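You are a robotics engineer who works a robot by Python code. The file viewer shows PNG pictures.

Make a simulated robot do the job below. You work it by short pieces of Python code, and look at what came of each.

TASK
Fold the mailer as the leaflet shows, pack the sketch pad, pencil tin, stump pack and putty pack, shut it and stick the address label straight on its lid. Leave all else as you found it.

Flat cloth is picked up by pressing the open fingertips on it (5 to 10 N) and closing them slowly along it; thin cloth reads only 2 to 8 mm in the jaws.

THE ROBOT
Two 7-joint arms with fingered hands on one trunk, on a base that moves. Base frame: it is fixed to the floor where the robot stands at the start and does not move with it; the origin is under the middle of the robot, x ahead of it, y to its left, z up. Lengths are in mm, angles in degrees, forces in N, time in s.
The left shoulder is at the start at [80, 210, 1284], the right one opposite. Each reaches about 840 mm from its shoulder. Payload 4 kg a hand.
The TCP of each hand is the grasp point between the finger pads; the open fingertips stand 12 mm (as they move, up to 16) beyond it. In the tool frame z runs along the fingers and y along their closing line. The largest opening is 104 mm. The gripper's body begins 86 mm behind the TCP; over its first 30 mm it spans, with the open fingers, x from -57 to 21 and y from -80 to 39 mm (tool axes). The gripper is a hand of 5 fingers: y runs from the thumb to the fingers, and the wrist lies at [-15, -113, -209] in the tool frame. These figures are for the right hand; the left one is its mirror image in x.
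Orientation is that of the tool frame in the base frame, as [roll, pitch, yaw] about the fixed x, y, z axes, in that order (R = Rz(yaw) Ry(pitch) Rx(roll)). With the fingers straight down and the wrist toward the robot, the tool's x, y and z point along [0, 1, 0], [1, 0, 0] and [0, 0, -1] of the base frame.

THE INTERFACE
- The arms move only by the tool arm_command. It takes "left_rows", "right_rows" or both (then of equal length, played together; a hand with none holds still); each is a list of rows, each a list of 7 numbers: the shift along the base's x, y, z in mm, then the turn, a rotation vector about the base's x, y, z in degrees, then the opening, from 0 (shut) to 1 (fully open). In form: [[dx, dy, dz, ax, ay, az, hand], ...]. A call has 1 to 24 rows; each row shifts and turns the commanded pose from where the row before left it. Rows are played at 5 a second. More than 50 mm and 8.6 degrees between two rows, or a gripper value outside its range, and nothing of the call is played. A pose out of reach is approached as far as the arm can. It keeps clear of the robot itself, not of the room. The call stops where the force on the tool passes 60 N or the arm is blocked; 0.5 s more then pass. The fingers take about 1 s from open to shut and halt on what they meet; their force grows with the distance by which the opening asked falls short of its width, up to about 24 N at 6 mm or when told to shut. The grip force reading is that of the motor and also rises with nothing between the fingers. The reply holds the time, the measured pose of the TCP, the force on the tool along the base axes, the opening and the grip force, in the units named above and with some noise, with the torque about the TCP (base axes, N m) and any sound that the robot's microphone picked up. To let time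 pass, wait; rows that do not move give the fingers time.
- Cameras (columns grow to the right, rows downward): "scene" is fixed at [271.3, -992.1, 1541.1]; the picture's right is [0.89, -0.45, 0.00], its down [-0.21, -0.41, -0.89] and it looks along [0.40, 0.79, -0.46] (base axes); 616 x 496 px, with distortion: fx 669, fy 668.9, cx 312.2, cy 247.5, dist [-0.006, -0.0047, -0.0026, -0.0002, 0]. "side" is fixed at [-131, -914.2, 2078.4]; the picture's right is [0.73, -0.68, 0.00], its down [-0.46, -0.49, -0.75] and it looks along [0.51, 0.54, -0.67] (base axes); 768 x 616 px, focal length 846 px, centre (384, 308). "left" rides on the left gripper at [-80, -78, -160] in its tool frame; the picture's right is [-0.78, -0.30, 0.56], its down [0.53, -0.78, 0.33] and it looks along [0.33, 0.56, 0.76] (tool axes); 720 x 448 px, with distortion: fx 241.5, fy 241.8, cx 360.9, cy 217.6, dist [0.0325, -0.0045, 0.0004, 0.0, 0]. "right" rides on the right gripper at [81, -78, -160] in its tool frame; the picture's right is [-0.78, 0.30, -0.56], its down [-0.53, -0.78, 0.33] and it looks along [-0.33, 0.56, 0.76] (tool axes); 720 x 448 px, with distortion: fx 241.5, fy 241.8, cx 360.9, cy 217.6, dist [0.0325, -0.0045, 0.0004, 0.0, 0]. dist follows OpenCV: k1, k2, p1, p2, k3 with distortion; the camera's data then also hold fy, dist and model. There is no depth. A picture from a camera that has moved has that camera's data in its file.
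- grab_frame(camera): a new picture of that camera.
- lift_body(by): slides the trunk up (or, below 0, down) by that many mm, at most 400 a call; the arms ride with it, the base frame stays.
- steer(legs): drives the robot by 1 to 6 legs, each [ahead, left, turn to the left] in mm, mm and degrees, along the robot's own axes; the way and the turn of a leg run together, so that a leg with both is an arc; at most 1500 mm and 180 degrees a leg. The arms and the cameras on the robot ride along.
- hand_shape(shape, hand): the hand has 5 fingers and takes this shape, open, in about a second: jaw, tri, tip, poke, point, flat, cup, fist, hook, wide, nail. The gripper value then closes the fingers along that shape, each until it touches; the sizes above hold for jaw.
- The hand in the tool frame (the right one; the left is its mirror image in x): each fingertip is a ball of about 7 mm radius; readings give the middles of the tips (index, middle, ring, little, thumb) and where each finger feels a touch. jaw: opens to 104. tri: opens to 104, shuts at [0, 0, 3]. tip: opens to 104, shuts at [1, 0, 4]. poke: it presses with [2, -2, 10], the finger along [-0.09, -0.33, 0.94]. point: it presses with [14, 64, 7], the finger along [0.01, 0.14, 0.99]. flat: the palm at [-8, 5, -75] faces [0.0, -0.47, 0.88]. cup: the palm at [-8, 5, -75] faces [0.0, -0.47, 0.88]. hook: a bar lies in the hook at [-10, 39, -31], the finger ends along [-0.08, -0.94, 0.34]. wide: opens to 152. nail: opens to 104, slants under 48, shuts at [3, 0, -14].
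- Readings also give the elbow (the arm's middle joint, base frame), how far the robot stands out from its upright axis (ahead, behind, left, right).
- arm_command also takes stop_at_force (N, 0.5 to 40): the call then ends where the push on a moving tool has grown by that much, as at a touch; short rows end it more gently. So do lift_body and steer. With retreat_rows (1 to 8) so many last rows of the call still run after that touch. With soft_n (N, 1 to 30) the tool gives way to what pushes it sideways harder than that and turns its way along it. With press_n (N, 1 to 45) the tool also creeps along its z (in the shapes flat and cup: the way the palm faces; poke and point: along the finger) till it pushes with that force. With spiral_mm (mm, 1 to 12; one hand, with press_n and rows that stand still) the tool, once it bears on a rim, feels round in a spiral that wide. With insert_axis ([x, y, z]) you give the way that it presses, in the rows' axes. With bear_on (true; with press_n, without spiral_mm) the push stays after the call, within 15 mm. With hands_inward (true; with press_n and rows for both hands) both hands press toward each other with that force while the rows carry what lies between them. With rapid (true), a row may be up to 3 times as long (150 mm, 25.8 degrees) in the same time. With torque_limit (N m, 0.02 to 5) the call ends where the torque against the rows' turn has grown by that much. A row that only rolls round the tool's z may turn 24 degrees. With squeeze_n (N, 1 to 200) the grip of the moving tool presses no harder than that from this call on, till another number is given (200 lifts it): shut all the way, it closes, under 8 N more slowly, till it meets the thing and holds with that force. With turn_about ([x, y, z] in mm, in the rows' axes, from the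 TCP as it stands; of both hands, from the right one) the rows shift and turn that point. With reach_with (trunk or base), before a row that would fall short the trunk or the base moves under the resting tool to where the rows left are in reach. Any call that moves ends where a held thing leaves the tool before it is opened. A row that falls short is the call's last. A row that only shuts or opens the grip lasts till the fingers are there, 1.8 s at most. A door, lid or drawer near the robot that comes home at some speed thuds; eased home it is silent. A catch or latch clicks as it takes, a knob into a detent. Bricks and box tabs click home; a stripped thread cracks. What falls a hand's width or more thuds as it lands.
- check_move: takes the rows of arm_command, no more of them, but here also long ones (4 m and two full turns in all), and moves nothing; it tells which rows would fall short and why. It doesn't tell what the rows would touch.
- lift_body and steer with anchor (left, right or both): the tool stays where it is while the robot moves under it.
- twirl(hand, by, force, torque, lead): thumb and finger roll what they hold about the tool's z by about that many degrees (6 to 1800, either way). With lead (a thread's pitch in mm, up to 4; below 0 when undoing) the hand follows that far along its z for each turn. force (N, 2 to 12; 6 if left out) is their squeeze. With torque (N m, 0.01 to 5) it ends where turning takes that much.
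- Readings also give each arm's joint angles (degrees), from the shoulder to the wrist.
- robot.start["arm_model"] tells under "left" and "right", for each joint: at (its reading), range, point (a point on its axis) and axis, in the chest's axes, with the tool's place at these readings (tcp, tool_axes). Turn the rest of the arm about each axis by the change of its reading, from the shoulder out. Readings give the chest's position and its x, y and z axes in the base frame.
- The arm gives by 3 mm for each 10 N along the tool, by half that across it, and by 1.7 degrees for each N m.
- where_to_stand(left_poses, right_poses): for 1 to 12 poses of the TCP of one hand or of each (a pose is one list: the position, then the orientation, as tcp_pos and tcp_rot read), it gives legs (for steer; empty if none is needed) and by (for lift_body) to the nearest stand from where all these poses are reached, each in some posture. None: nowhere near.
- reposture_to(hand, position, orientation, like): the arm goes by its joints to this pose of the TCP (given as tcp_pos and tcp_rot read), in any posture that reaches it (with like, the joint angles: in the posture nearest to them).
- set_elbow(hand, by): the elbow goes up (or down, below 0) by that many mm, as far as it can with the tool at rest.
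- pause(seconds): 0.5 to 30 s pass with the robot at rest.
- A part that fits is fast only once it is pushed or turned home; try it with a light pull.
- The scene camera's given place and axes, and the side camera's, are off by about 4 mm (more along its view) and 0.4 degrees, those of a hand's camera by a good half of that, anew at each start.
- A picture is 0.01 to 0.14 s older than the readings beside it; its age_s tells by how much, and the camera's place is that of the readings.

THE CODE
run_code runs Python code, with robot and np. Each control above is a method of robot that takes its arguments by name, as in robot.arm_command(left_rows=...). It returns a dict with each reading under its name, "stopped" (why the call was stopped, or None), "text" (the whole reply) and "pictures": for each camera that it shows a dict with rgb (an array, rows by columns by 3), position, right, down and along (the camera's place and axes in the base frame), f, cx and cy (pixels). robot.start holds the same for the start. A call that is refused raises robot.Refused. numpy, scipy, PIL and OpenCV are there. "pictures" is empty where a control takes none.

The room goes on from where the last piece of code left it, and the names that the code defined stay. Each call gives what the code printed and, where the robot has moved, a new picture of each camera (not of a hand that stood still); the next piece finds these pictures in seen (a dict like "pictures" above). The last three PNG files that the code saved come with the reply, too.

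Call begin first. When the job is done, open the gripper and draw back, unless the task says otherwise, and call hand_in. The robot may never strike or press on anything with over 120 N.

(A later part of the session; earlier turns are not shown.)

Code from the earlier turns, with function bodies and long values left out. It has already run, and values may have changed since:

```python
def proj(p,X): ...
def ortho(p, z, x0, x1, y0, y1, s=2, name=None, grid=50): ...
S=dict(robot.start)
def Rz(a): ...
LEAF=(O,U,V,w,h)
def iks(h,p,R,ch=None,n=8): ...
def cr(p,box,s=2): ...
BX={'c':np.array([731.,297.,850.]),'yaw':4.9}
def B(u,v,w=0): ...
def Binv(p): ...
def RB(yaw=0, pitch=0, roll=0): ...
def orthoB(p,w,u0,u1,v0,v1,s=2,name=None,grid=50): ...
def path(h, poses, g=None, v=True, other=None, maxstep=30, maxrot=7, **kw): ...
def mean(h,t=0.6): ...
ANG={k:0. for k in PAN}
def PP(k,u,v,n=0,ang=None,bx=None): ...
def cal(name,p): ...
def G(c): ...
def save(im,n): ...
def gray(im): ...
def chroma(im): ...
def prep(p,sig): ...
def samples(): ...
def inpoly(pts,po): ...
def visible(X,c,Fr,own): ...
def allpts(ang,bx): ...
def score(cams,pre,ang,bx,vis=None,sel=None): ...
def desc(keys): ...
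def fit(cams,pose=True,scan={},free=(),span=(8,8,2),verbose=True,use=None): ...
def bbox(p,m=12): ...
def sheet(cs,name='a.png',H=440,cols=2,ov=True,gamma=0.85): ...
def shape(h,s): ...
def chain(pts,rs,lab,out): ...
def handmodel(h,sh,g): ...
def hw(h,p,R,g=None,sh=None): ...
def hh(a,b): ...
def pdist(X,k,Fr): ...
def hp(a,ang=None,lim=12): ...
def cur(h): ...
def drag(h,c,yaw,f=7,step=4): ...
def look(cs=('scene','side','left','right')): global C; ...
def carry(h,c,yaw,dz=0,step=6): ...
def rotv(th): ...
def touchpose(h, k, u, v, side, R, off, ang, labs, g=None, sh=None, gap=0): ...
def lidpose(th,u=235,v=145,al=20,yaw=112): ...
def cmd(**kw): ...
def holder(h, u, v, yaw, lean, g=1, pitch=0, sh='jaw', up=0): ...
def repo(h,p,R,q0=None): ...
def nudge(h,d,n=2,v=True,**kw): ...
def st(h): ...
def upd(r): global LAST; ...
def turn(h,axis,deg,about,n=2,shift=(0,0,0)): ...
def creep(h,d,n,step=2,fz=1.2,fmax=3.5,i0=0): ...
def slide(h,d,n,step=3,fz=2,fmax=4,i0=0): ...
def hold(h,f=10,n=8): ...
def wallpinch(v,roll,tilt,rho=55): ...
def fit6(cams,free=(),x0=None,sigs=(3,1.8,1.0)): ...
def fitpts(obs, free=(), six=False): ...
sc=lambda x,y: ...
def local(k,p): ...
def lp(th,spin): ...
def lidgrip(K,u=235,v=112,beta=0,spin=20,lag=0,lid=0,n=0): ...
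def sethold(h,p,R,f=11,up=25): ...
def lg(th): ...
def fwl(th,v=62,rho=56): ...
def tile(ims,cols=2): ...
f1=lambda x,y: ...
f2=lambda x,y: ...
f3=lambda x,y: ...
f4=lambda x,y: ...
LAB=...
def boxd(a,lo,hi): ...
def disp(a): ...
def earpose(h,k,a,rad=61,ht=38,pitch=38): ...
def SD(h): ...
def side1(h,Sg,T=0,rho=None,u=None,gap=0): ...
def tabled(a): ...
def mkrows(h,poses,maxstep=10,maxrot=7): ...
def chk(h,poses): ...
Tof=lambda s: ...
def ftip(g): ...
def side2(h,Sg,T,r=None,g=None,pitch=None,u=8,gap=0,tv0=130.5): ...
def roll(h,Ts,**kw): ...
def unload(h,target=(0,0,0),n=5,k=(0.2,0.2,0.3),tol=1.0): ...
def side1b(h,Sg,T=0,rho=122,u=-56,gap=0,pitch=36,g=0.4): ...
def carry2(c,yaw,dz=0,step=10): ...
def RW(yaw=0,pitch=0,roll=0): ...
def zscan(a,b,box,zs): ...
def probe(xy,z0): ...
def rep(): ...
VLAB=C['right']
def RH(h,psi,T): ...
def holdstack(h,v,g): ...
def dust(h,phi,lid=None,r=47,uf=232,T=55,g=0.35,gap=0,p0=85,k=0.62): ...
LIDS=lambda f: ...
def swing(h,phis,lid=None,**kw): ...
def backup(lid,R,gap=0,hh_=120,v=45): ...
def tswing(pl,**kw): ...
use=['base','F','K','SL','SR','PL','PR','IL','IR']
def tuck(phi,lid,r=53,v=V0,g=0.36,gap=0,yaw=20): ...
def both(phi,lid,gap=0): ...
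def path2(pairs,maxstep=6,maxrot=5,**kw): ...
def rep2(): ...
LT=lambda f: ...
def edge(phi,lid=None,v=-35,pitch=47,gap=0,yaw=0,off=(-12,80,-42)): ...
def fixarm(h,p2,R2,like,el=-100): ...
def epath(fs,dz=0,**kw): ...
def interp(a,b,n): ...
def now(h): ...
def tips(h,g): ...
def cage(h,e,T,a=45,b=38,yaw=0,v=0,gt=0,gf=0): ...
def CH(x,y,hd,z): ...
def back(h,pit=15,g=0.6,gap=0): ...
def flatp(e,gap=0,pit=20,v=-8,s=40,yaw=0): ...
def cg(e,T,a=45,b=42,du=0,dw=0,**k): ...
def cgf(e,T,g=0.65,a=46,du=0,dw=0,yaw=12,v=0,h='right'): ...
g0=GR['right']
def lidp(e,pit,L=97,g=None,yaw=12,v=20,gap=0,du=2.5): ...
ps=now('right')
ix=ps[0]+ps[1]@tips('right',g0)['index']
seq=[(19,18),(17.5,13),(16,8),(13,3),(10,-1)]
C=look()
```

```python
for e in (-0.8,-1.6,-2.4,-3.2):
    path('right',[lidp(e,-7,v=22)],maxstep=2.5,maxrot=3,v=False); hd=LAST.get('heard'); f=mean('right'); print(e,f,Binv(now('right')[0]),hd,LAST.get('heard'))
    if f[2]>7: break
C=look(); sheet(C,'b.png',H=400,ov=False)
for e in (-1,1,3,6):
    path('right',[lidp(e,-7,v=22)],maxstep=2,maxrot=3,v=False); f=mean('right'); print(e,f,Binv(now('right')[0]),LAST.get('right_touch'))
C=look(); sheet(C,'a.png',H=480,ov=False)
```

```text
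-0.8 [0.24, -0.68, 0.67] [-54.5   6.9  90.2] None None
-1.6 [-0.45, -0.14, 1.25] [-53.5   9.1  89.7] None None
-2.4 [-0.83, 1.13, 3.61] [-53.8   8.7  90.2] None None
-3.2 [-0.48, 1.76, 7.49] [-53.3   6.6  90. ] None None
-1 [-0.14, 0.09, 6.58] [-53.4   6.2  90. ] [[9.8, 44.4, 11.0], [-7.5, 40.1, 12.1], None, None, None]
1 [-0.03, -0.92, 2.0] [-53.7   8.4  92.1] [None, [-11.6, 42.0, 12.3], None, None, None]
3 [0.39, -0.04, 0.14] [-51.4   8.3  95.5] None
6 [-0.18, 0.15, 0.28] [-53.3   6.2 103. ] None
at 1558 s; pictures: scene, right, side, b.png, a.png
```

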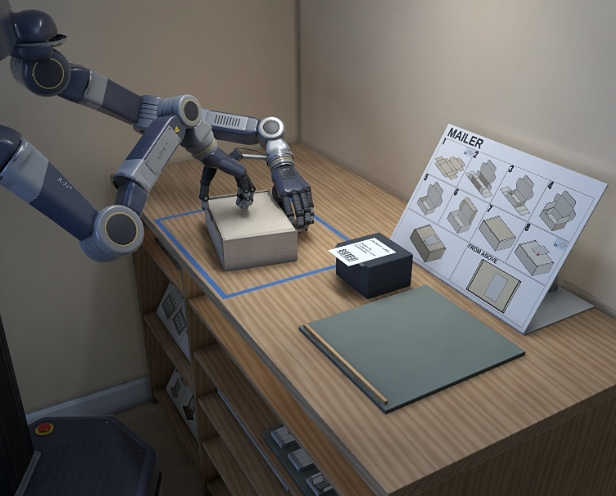

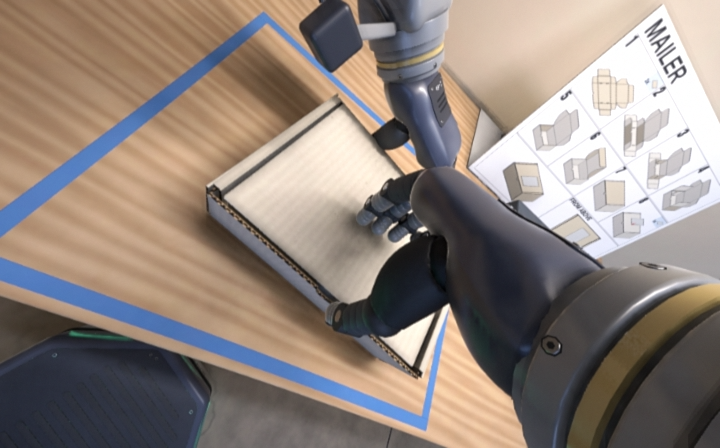

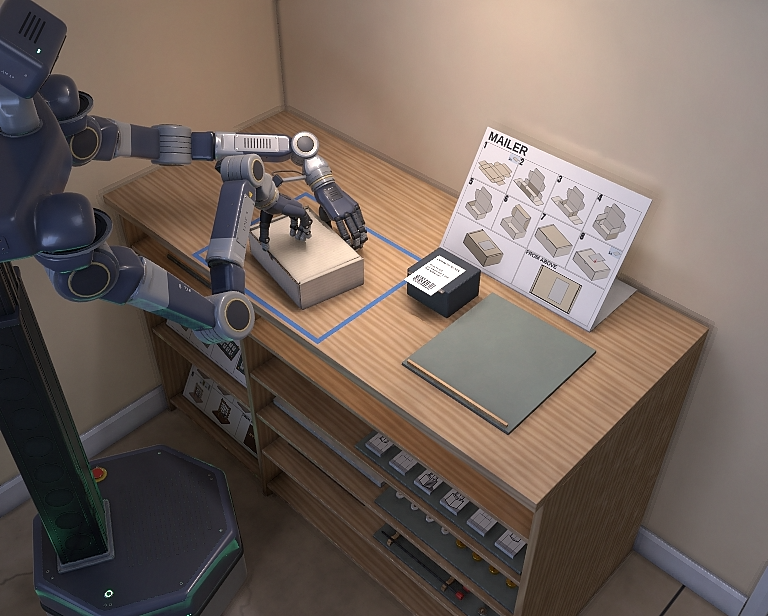

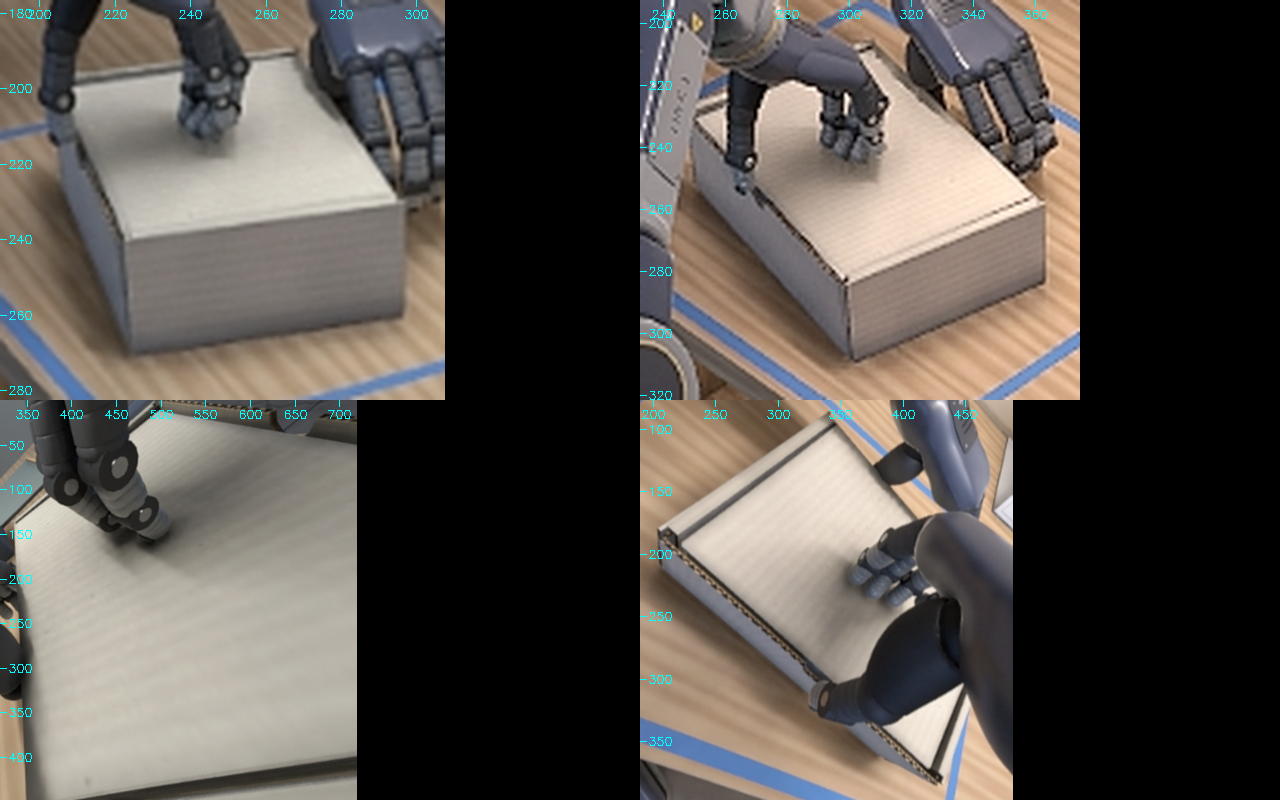

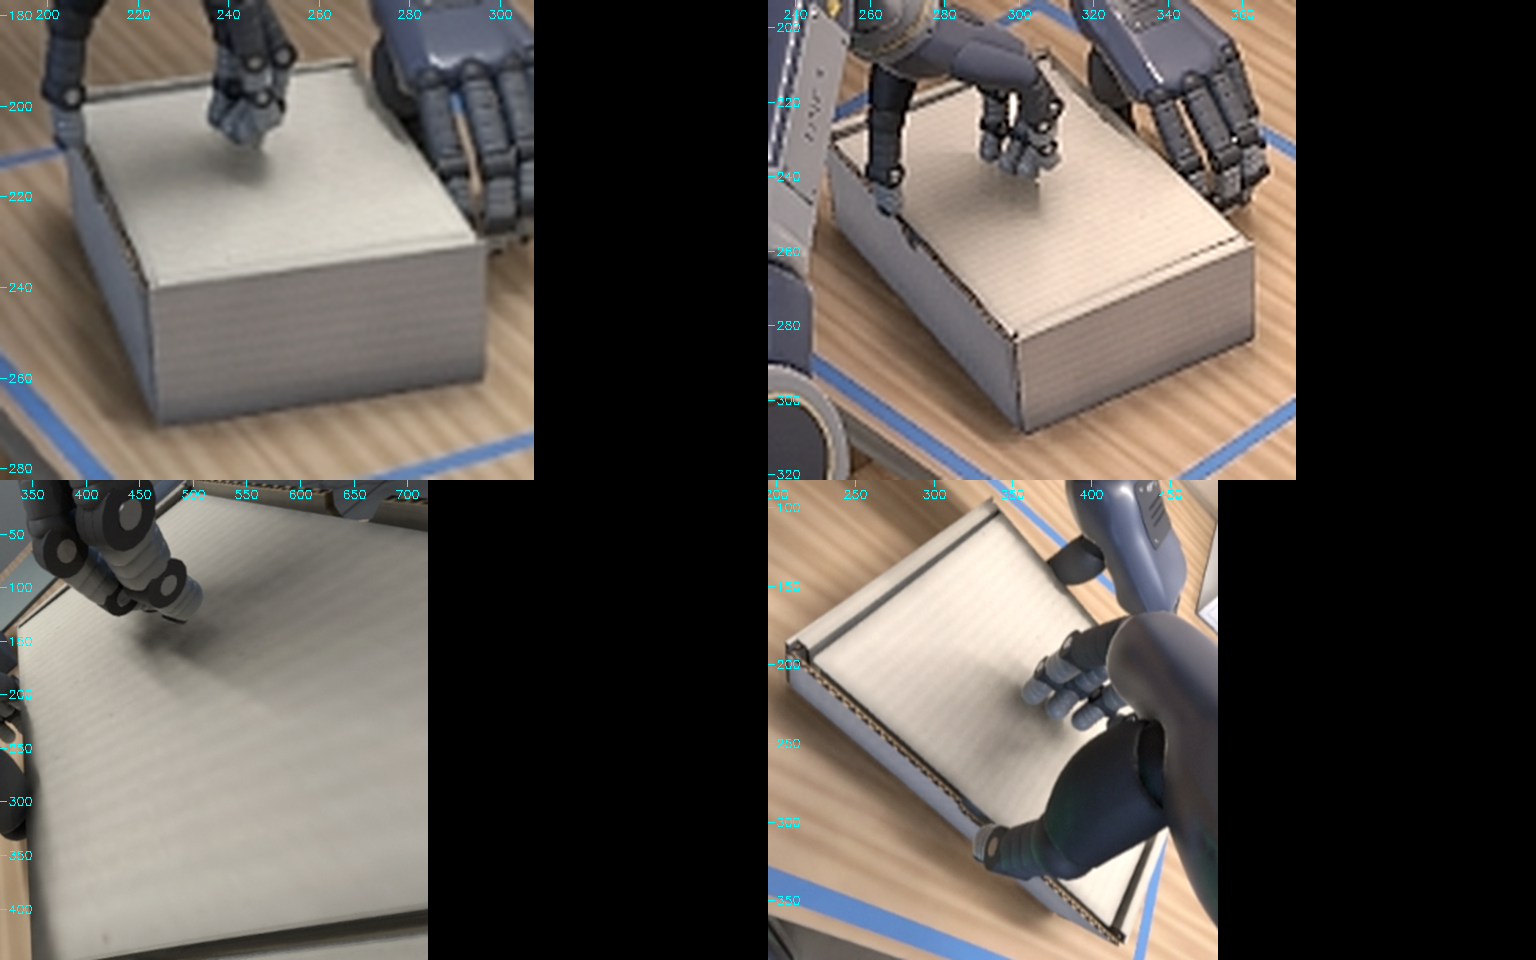

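```python
path('right',[(B(-50,0,170),RB(10,0),g0)],maxstep=15)
path('left',[(B(112,0,30),RB(-88,15),0.6),(B(120,20,130),RB(-90,15),0.6),(B(60,200,170),RB(-90,20),0.6)],maxstep=20)
path('right',[(B(-60,-40,220),RB(0,15),g0)],maxstep=20)
st('left'); st('right')
ANG.update(lid=91,T=89)
C=look(); fit(C,pose=True,span=(4,4,1.5),use=use); sheet(C,'a.png',H=480)
print(type(LAB),type(LEAF),type(VLAB))
print(LAB if not isinstance(LAB,dict) else LAB.keys())
print(LEAF if not isinstance(LEAF,dict) else LEAF.keys())
print(VLAB if not isinstance(VLAB,dict) else VLAB.keys())
```

```text
R p=[725.9, 323.0, 1019.6] rot=[-179.7, 0.2, 91.1] F=[-0.2, 0.0, -0.3] w=68.0 g=0.0
t=1559.0 stopped=None left_touch: [-, -, -, -, [-14.2, -39.6, -60.6]] | right joints allow a turn about the tool's z of: [40.0, -140.0]
L p=[865.7, 501.6, 1019.5] rot=[160.3, 0.1, -9.0] F=[0.1, 0.2, 0.1] w=62.3 g=0.0
t=1562.9 stopped=None left joints allow a turn about the tool's z of: [50.0, -260.0]
R p=[709.0, 282.4, 1071.1] rot=[164.7, -0.3, 81.2] F=[0.1, -0.1, 0.0] w=68.0 g=0.1
t=1564.0 stopped=None right joints allow a turn about the tool's z of: [30.0, -220.0]
left [ 865.5  501.2 1019.6] [160.4, 0.2, -9.1] F [0.25, -0.33, 0.09] touch None tips [-4.9, 38.4, 4.1] [0.1, -39.0, 2.9] q [62.2, 70.3, -64.7, 57.8, 116.0, -91.4, -79.8]
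right [ 709.   282.4 1071.1] [164.7, -0.3, 81.2] F [-0.18, 0.15, 0.28] touch None tips [5.8, 41.3, 4.1] [0.2, -41.7, 2.9] q [-7.2, 48.8, -45.7, 107.9, 2.7, -100.5, 40.9]
box [777.5 308.5 850. ] -9.67 {'F': 90, 'K': 90, 'lid': 91, 'T': 89, 'eFL': 90, 'eKL': 90, 'DL': 88, 'SL': 90, 'PL': 90, 'IL': 90, 'eFR': 90, 'eKR': 90, 'DR': 87, 'SR': 90, 'PR': 90, 'IR': 90} score 467
<class 'dict'> <class 'tuple'> <class 'dict'>
dict_keys(['fl', 'fr', 'bl', 'br'])
(array([1197.1,  163.6, 1111.1]), array([ 0.07329355, -0.99727289, -0.00865104]), array([-0.49874652, -0.03384707, -0.86608677]), np.float64(416.1348459333825), np.float64(301.3554877549105))
dict_keys(['position', 'right', 'down', 'along', 'f', 'cx', 'cy', 'fy', 'dist', 'model', 'age_s', 'rgb'])
at 1564 s; pictures: scene, right, left, side, a.png
```

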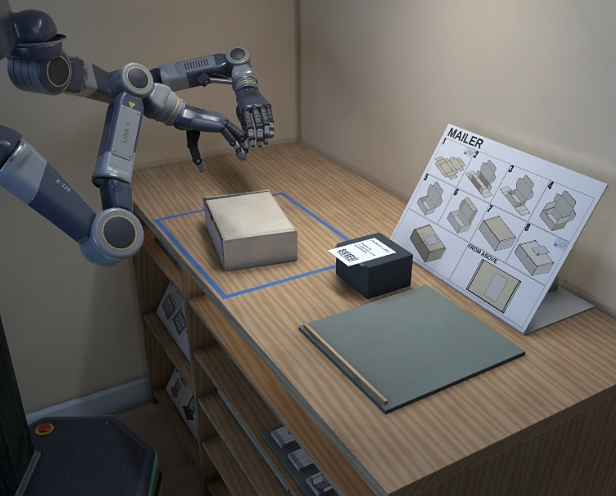

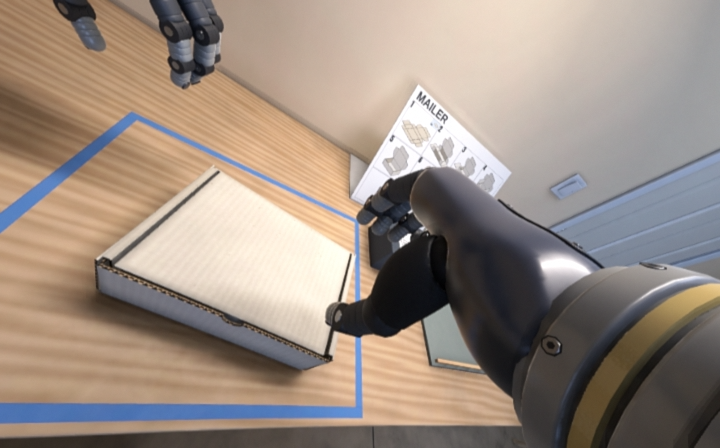

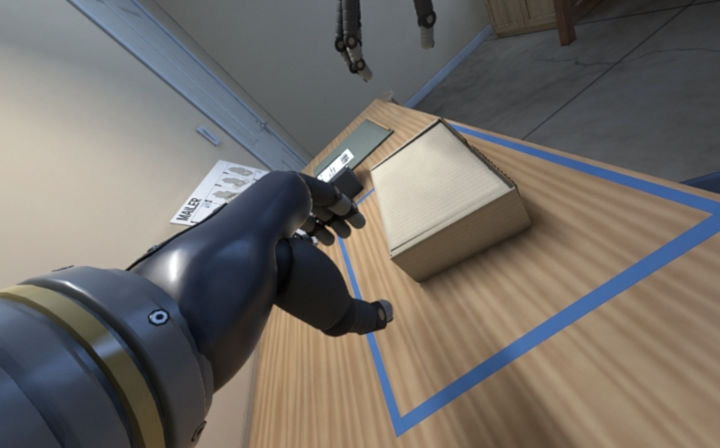

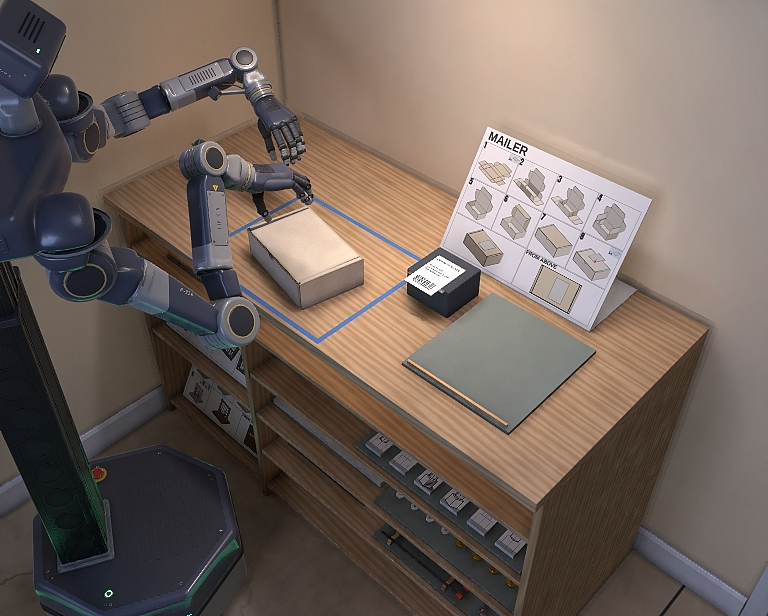

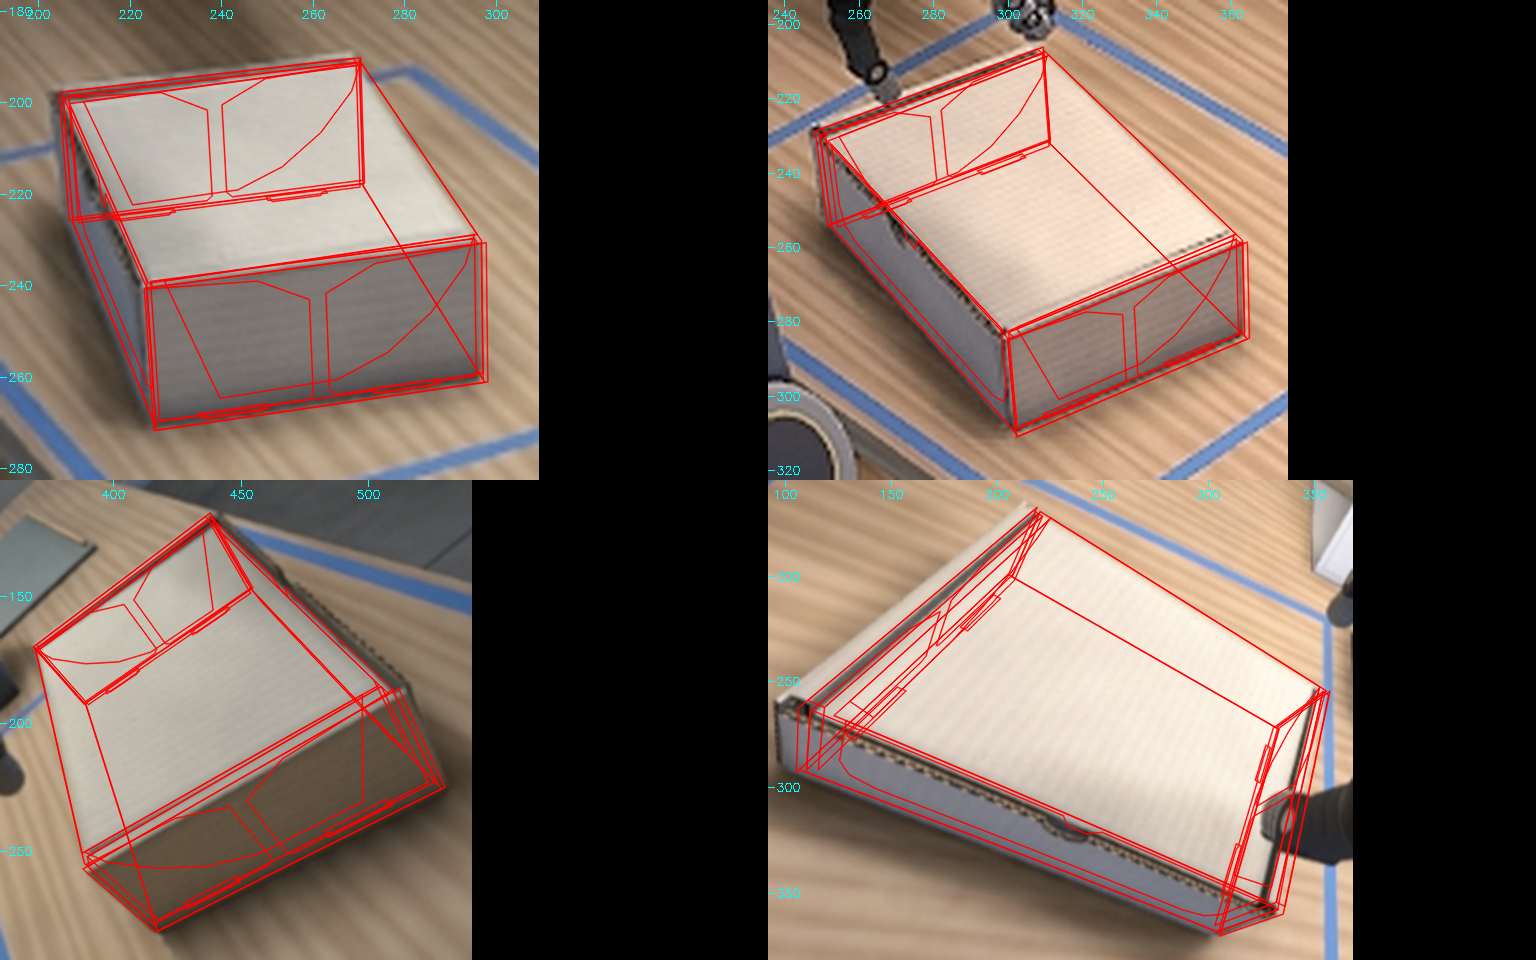

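```python
BX['c']=np.array([775.5,314.5,850.]); BX['yaw']=-9.0
ims=[orthoB(C[i],74,-110,110,-150,150,s=2.6) for i in (3,2,1,0)]
save(tile(ims),'a.png')
def leafrect(p,x0=0,x1=1,y0=0,y1=1,s=3):
    O,ex,ey,W,H=LEAF
    xs=np.arange(x0*W,x1*W,1/s); ys=np.arange(y0*H,y1*H,1/s)
    X=O+xs[None,:,None]*ex+ys[:,None,None]*ey
    uv=np.asarray(proj(p,X.reshape(-1,3)))[:,:2].reshape(len(ys),len(xs),2).astype(np.float32)
    import cv2
    return cv2.remap(p['rgb'],uv[...,0],uv[...,1],cv2.INTER_CUBIC)
save(leafrect(VLAB,0,1,0,1,3),'b.png')
```

```text
at 1564 s; pictures: a.png, b.png
```

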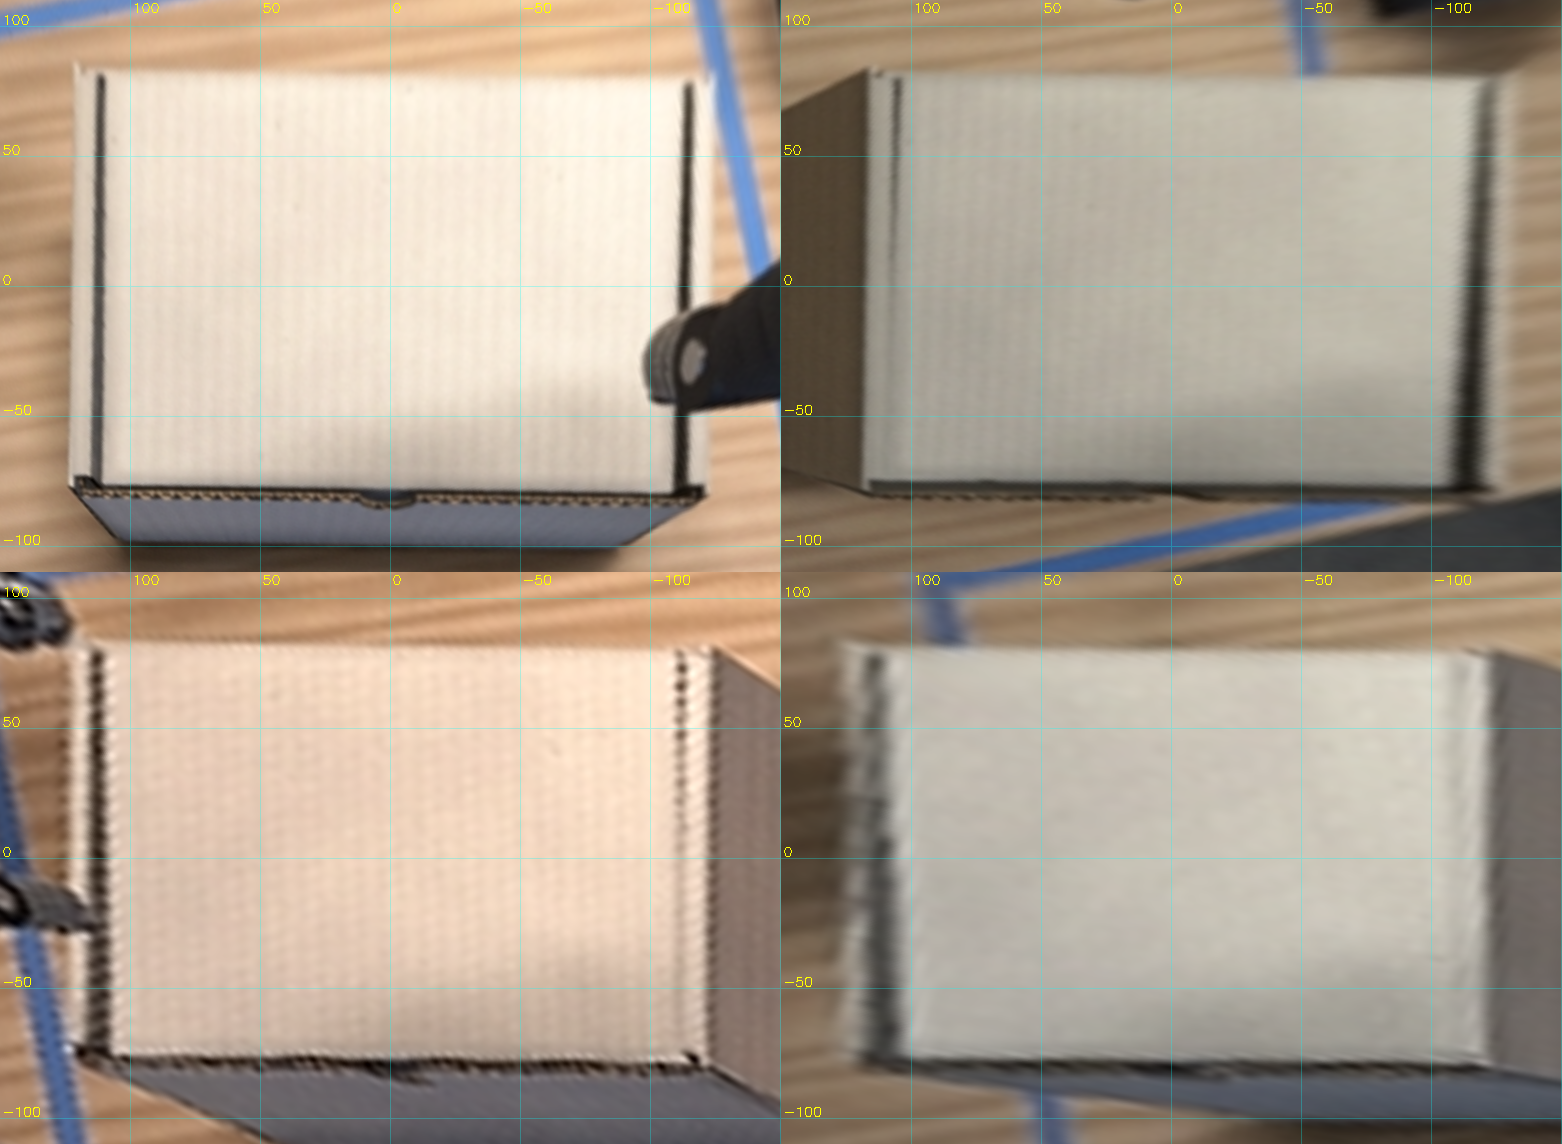

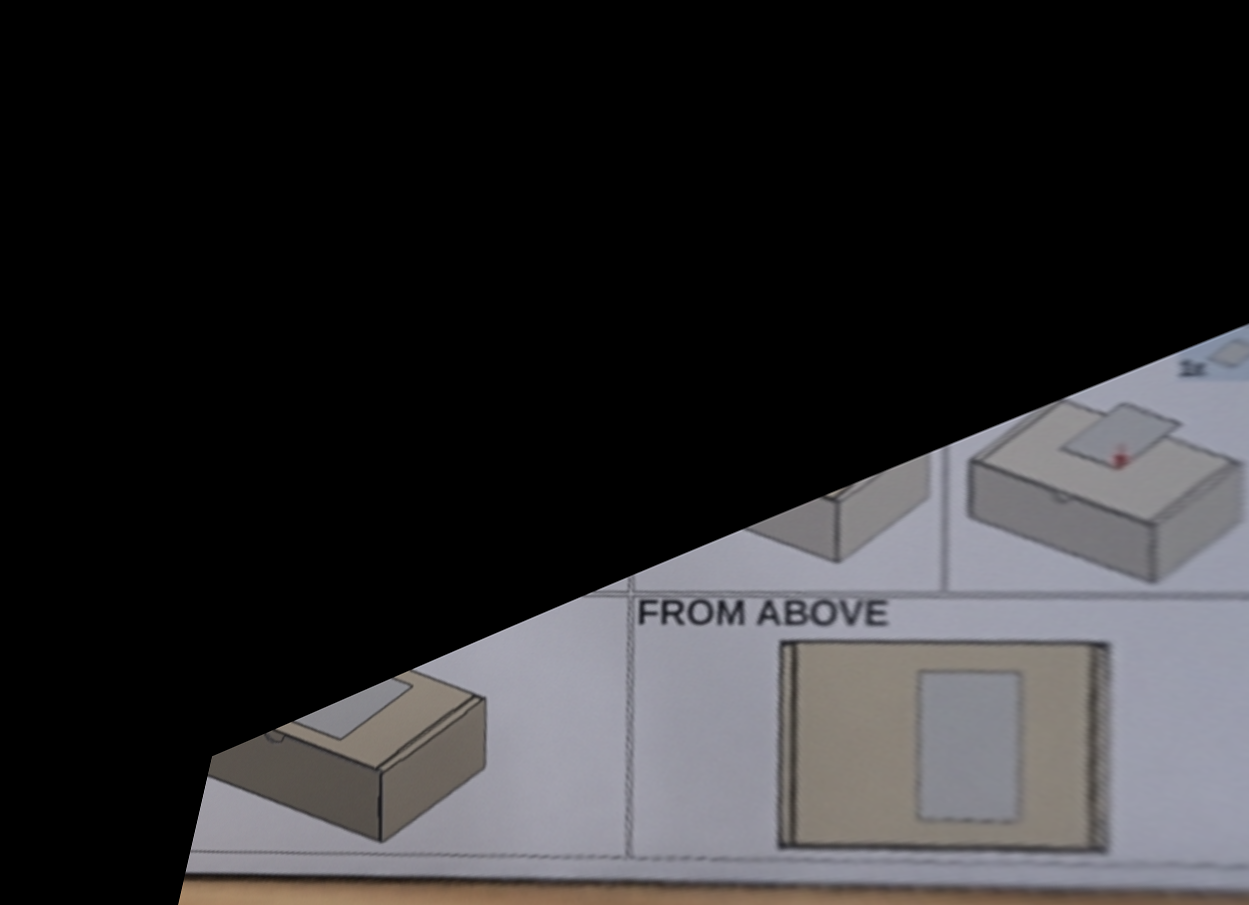

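```python
BX['c']=np.array([776.3,314.0,850.]); BX['yaw']=-9.7
print(LAB)
Lc=np.mean([LAB[k] for k in LAB],axis=0)
for c in ((130,250,0,1260),(150,230,0,1230),(120,200,10,1250)):
    ch=CH(*c); print(c)
    for h,p,R in (('right',np.array([864,30,923.]),RW(2.7,60)),('right',np.array([790,26,950.]),RW(2.7,60)),('right',B(-45,-20,102),RB(0,60)),('right',B(-100,-20,130),RB(0,60)),('left',B(30,-20,88),RB(-70,25)),('left',B(-40,-20,88),RB(-70,25))):
        r=iks(h,p,R,ch); print('  ',h,[(x[0].round(0).tolist(),x[2],x[3].tolist()) for x in r[:1]])
```

```text
{'fl': (array([850.4,  68.3, 923.6]), [0.6, 1.4, 1.2, 0.8]), 'fr': (array([854.2,  -8.8, 922.6]), [1.6, 0.9, 1.0]), 'bl': (array([964.5,  73.9, 924.7]), [0.4, 1.5, 0.8, 1.6]), 'br': (array([969.4,  -3.1, 923.8]), [0.4, 1.5, 0.6, 1.3])}
Traceback (most recent call last):
  File "code204", line 3, in <module>
    Lc=np.mean([LAB[k] for k in LAB],axis=0)
ValueError: setting an array element with a sequence. The requested array has an inhomogeneous shape after 2 dimensions. The detected shape was (4, 2) + inhomogeneous part.
at 1564 s; pictures: none, as the robot has not moved
```

```python
for c in ((130,250,0,1260),(150,230,0,1230),(120,200,10,1250)):
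    ch=CH(*c); print(c)
    for h,p,R in (('right',np.array([864,30,923.]),RW(2.7,60)),('right',np.array([790,26,950.]),RW(2.7,60)),('right',B(-45,-20,102),RB(0,60)),('right',B(-100,-20,130),RB(0,60)),('left',B(30,-20,88),RB(-70,25)),('left',B(-40,-20,88),RB(-70,25))):
        r=iks(h,p,R,ch); print('  ',h,[(x[0].round(0).tolist(),x[2],x[3].tolist()) for x in r[:1]])
```

```text
(130, 250, 0, 1260)
   right [([34.0, 40.0, -71.0, 48.0, 64.0, 31.0, -22.0], 45.6, [351.0, -80.0, 1025.0])]
   right [([57.0, 27.0, -77.0, 73.0, 60.0, 20.0, -33.0], 49.7, [261.0, -80.0, 990.0])]
   right [([-8.0, 43.0, -84.0, 59.0, -54.0, -84.0, 109.0], 30.6, [412.0, 48.0, 1040.0])]
   right [([-8.0, 34.0, -76.0, 72.0, -64.0, -87.0, 98.0], 28.2, [372.0, 43.0, 1009.0])]
   left [([3.0, 72.0, -70.0, 2.0, 134.0, -74.0, -101.0], 0.0, [489.0, 494.0, 1162.0])]
   left [([25.0, 57.0, -60.0, 46.0, 108.0, -66.0, -82.0], 44.4, [423.0, 580.0, 1089.0])]
(150, 230, 0, 1230)
   right [([39.0, 35.0, -70.0, 61.0, 72.0, 26.0, -38.0], 58.7, [346.0, -100.0, 982.0])]
   right [([63.0, 25.0, -83.0, 83.0, 80.0, 18.0, -55.0], 43.7, [266.0, -100.0, 957.0])]
   right [([-11.0, 42.0, -78.0, 65.0, -56.0, -86.0, 102.0], 28.8, [423.0, 37.0, 1003.0])]
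   right [([-14.0, 32.0, -67.0, 76.0, -68.0, -88.0, 91.0], 27.3, [380.0, 41.0, 972.0])]
   left [([18.0, 71.0, -77.0, 27.0, 134.0, -68.0, -91.0], 25.2, [490.0, 545.0, 1130.0])]
   left [([28.0, 52.0, -48.0, 57.0, 95.0, -74.0, -74.0], 40.8, [421.0, 560.0, 1034.0])]
(120, 200, 10, 1250)
   right [([45.0, 32.0, -65.0, 58.0, 64.0, 27.0, -34.0], 55.9, [346.0, -95.0, 991.0])]
   right [([73.0, 24.0, -86.0, 80.0, 74.0, 22.0, -50.0], 34.1, [269.0, -109.0, 975.0])]
   right [([-5.0, 42.0, -78.0, 59.0, -56.0, -87.0, 106.0], 27.8, [427.0, 39.0, 1023.0])]
   right [([-9.0, 32.0, -66.0, 70.0, -68.0, -89.0, 95.0], 26.1, [384.0, 39.0, 993.0])]
   left []
   left [([9.0, 70.0, -76.0, 22.0, 134.0, -72.0, -96.0], 20.2, [419.0, 528.0, 1143.0])]
at 1564 s; pictures: none, as the robot has not moved
```

```python
path('left',interp(now('left'),(B(-40,230,220),RB(-55,25),0.6),4)); st('left')
def drive(x,y,hd,**kw):
    X,Y,H=S['robot x, y, heading']; d=Rz(-H)@np.array([x-X,y-Y,0]); t=hd-H
    # chord of an arc leg is turned by half the turn
    k=1.0 if abs(t)<1e-3 else (np.radians(t)/2)/np.sin(np.radians(t)/2)
    d=Rz(-t/2)@d*k
    r=robot.steer(legs=[[float(d[0]),float(d[1]),float(t)]],**kw); upd(r); print(r['stopped'],S['robot x, y, heading'],S['chest position'])
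drive(155,240,0)
st('left'); st('right')
obs=(np.array([775,26,965.]),RW(2.7,58),0.5)
seq=interp(now('right'),(np.array([700,60,1030.]),RW(2.7,40),0.5),4)+[obs]
chk('right',seq)
```

```text
L p=[774.4, 548.0, 1071.7] rot=[155.1, -0.1, 25.3] F=[0.3, 0.7, -0.2] w=62.3 g=0.1
t=1566.1 stopped=None left joints allow a turn about the tool's z of: [150.0, -180.0]
left [ 774.4  548.  1071.7] [155.1, -0.1, 25.3] F [0.25, -0.33, 0.09] touch None tips [-4.9, 38.4, 4.1] [0.1, -39.0, 2.9] q [99.4, 58.0, -66.6, 106.1, 104.5, -71.8, -43.0]
None [156.6, 237.4, 0.2] [160.9, 243.4, 1231.5]
left [ 577.4  583.  1071. ] [155.2, -0.2, 50.6] F [0.25, -0.33, 0.09] touch None tips [-4.9, 38.4, 4.1] [0.1, -39.0, 2.9] q [99.3, 58.1, -66.6, 105.8, 104.6, -71.9, -43.2]
right [ 631.   314.4 1070.8] [164.8, -0.1, 106.6] F [-0.18, 0.15, 0.28] touch None tips [5.8, 41.3, 4.1] [0.2, -41.7, 2.9] q [-7.3, 49.1, -45.5, 107.6, 3.0, -100.6, 40.8]
every row is in reach
right fingertips at the last pose, as now bent (base frame): [[799.0, 32.0, 998.0], [800.0, 15.0, 998.0], [798.0, -2.0, 1000.0], [789.0, -17.0, 1008.0], [755.0, 24.0, 928.0]]
at 1568 s; pictures: scene, right, left, side
```

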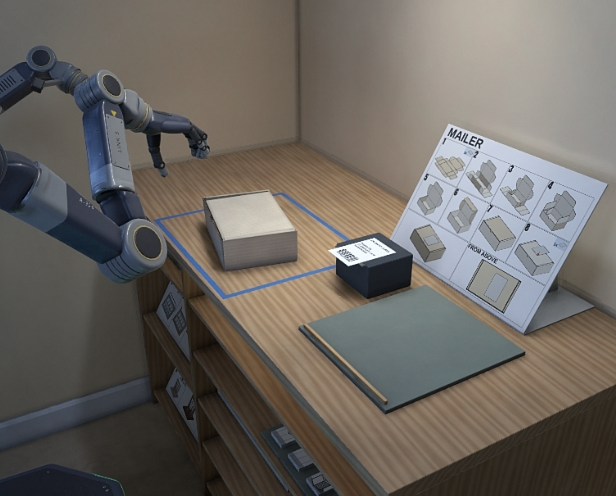

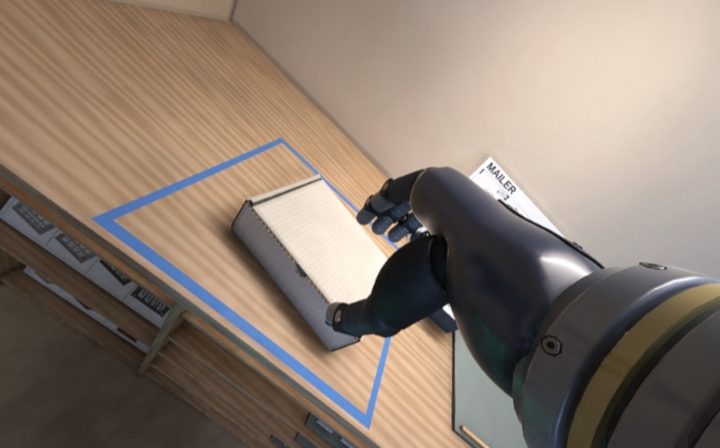

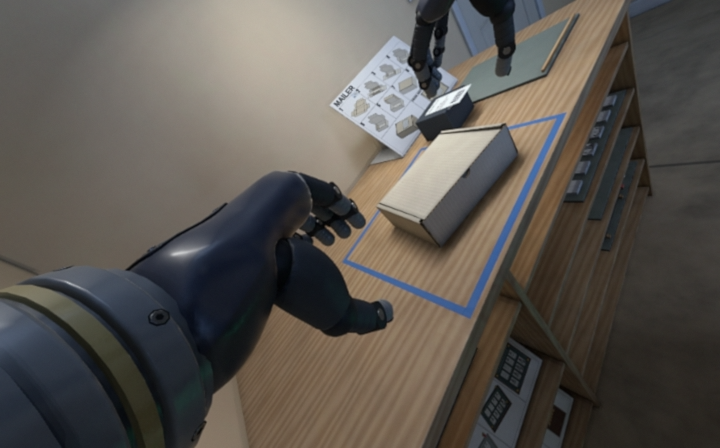

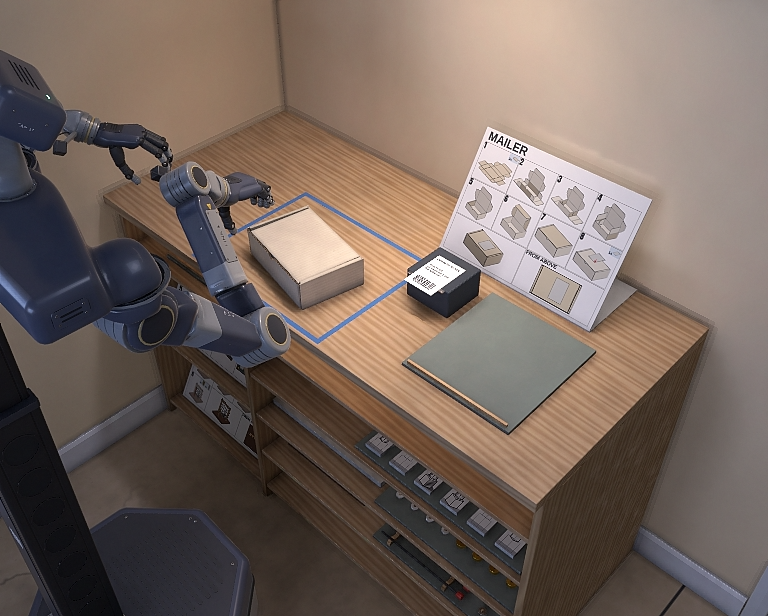

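```python
path('right',seq); st('right'); print(S['right_elbow'])
C=look(); VL1=C[3]
save(tile([cr(C[3],(230,130,470,330),3.5),ortho(C[3],923.5,830,1000,-40,110,s=4.5),cr(C[0],(320,220,425,305),8),cr(C[1],(395,235,495,325),8)]),'a.png')
```

```text
R p=[775.7, 24.3, 966.5] rot=[122.2, 0.0, 92.9] F=[-1.0, 0.0, -0.1] w=52.6 g=0.2
t=1572.2 stopped=None right joints allow a turn about the tool's z of: [0.0, -90.0]
right [775.7  24.3 966.5] [122.2, 0.0, 92.9] F [-0.18, 0.15, 0.28] touch None tips [6.2, 33.2, 4.2] [0.3, -34.3, 2.7] q [67.8, 10.8, -69.6, 91.3, 54.0, -0.2, -43.7]
[240.6, -23.2, 935.1]
at 1572 s; pictures: scene, right, side, a.png
```

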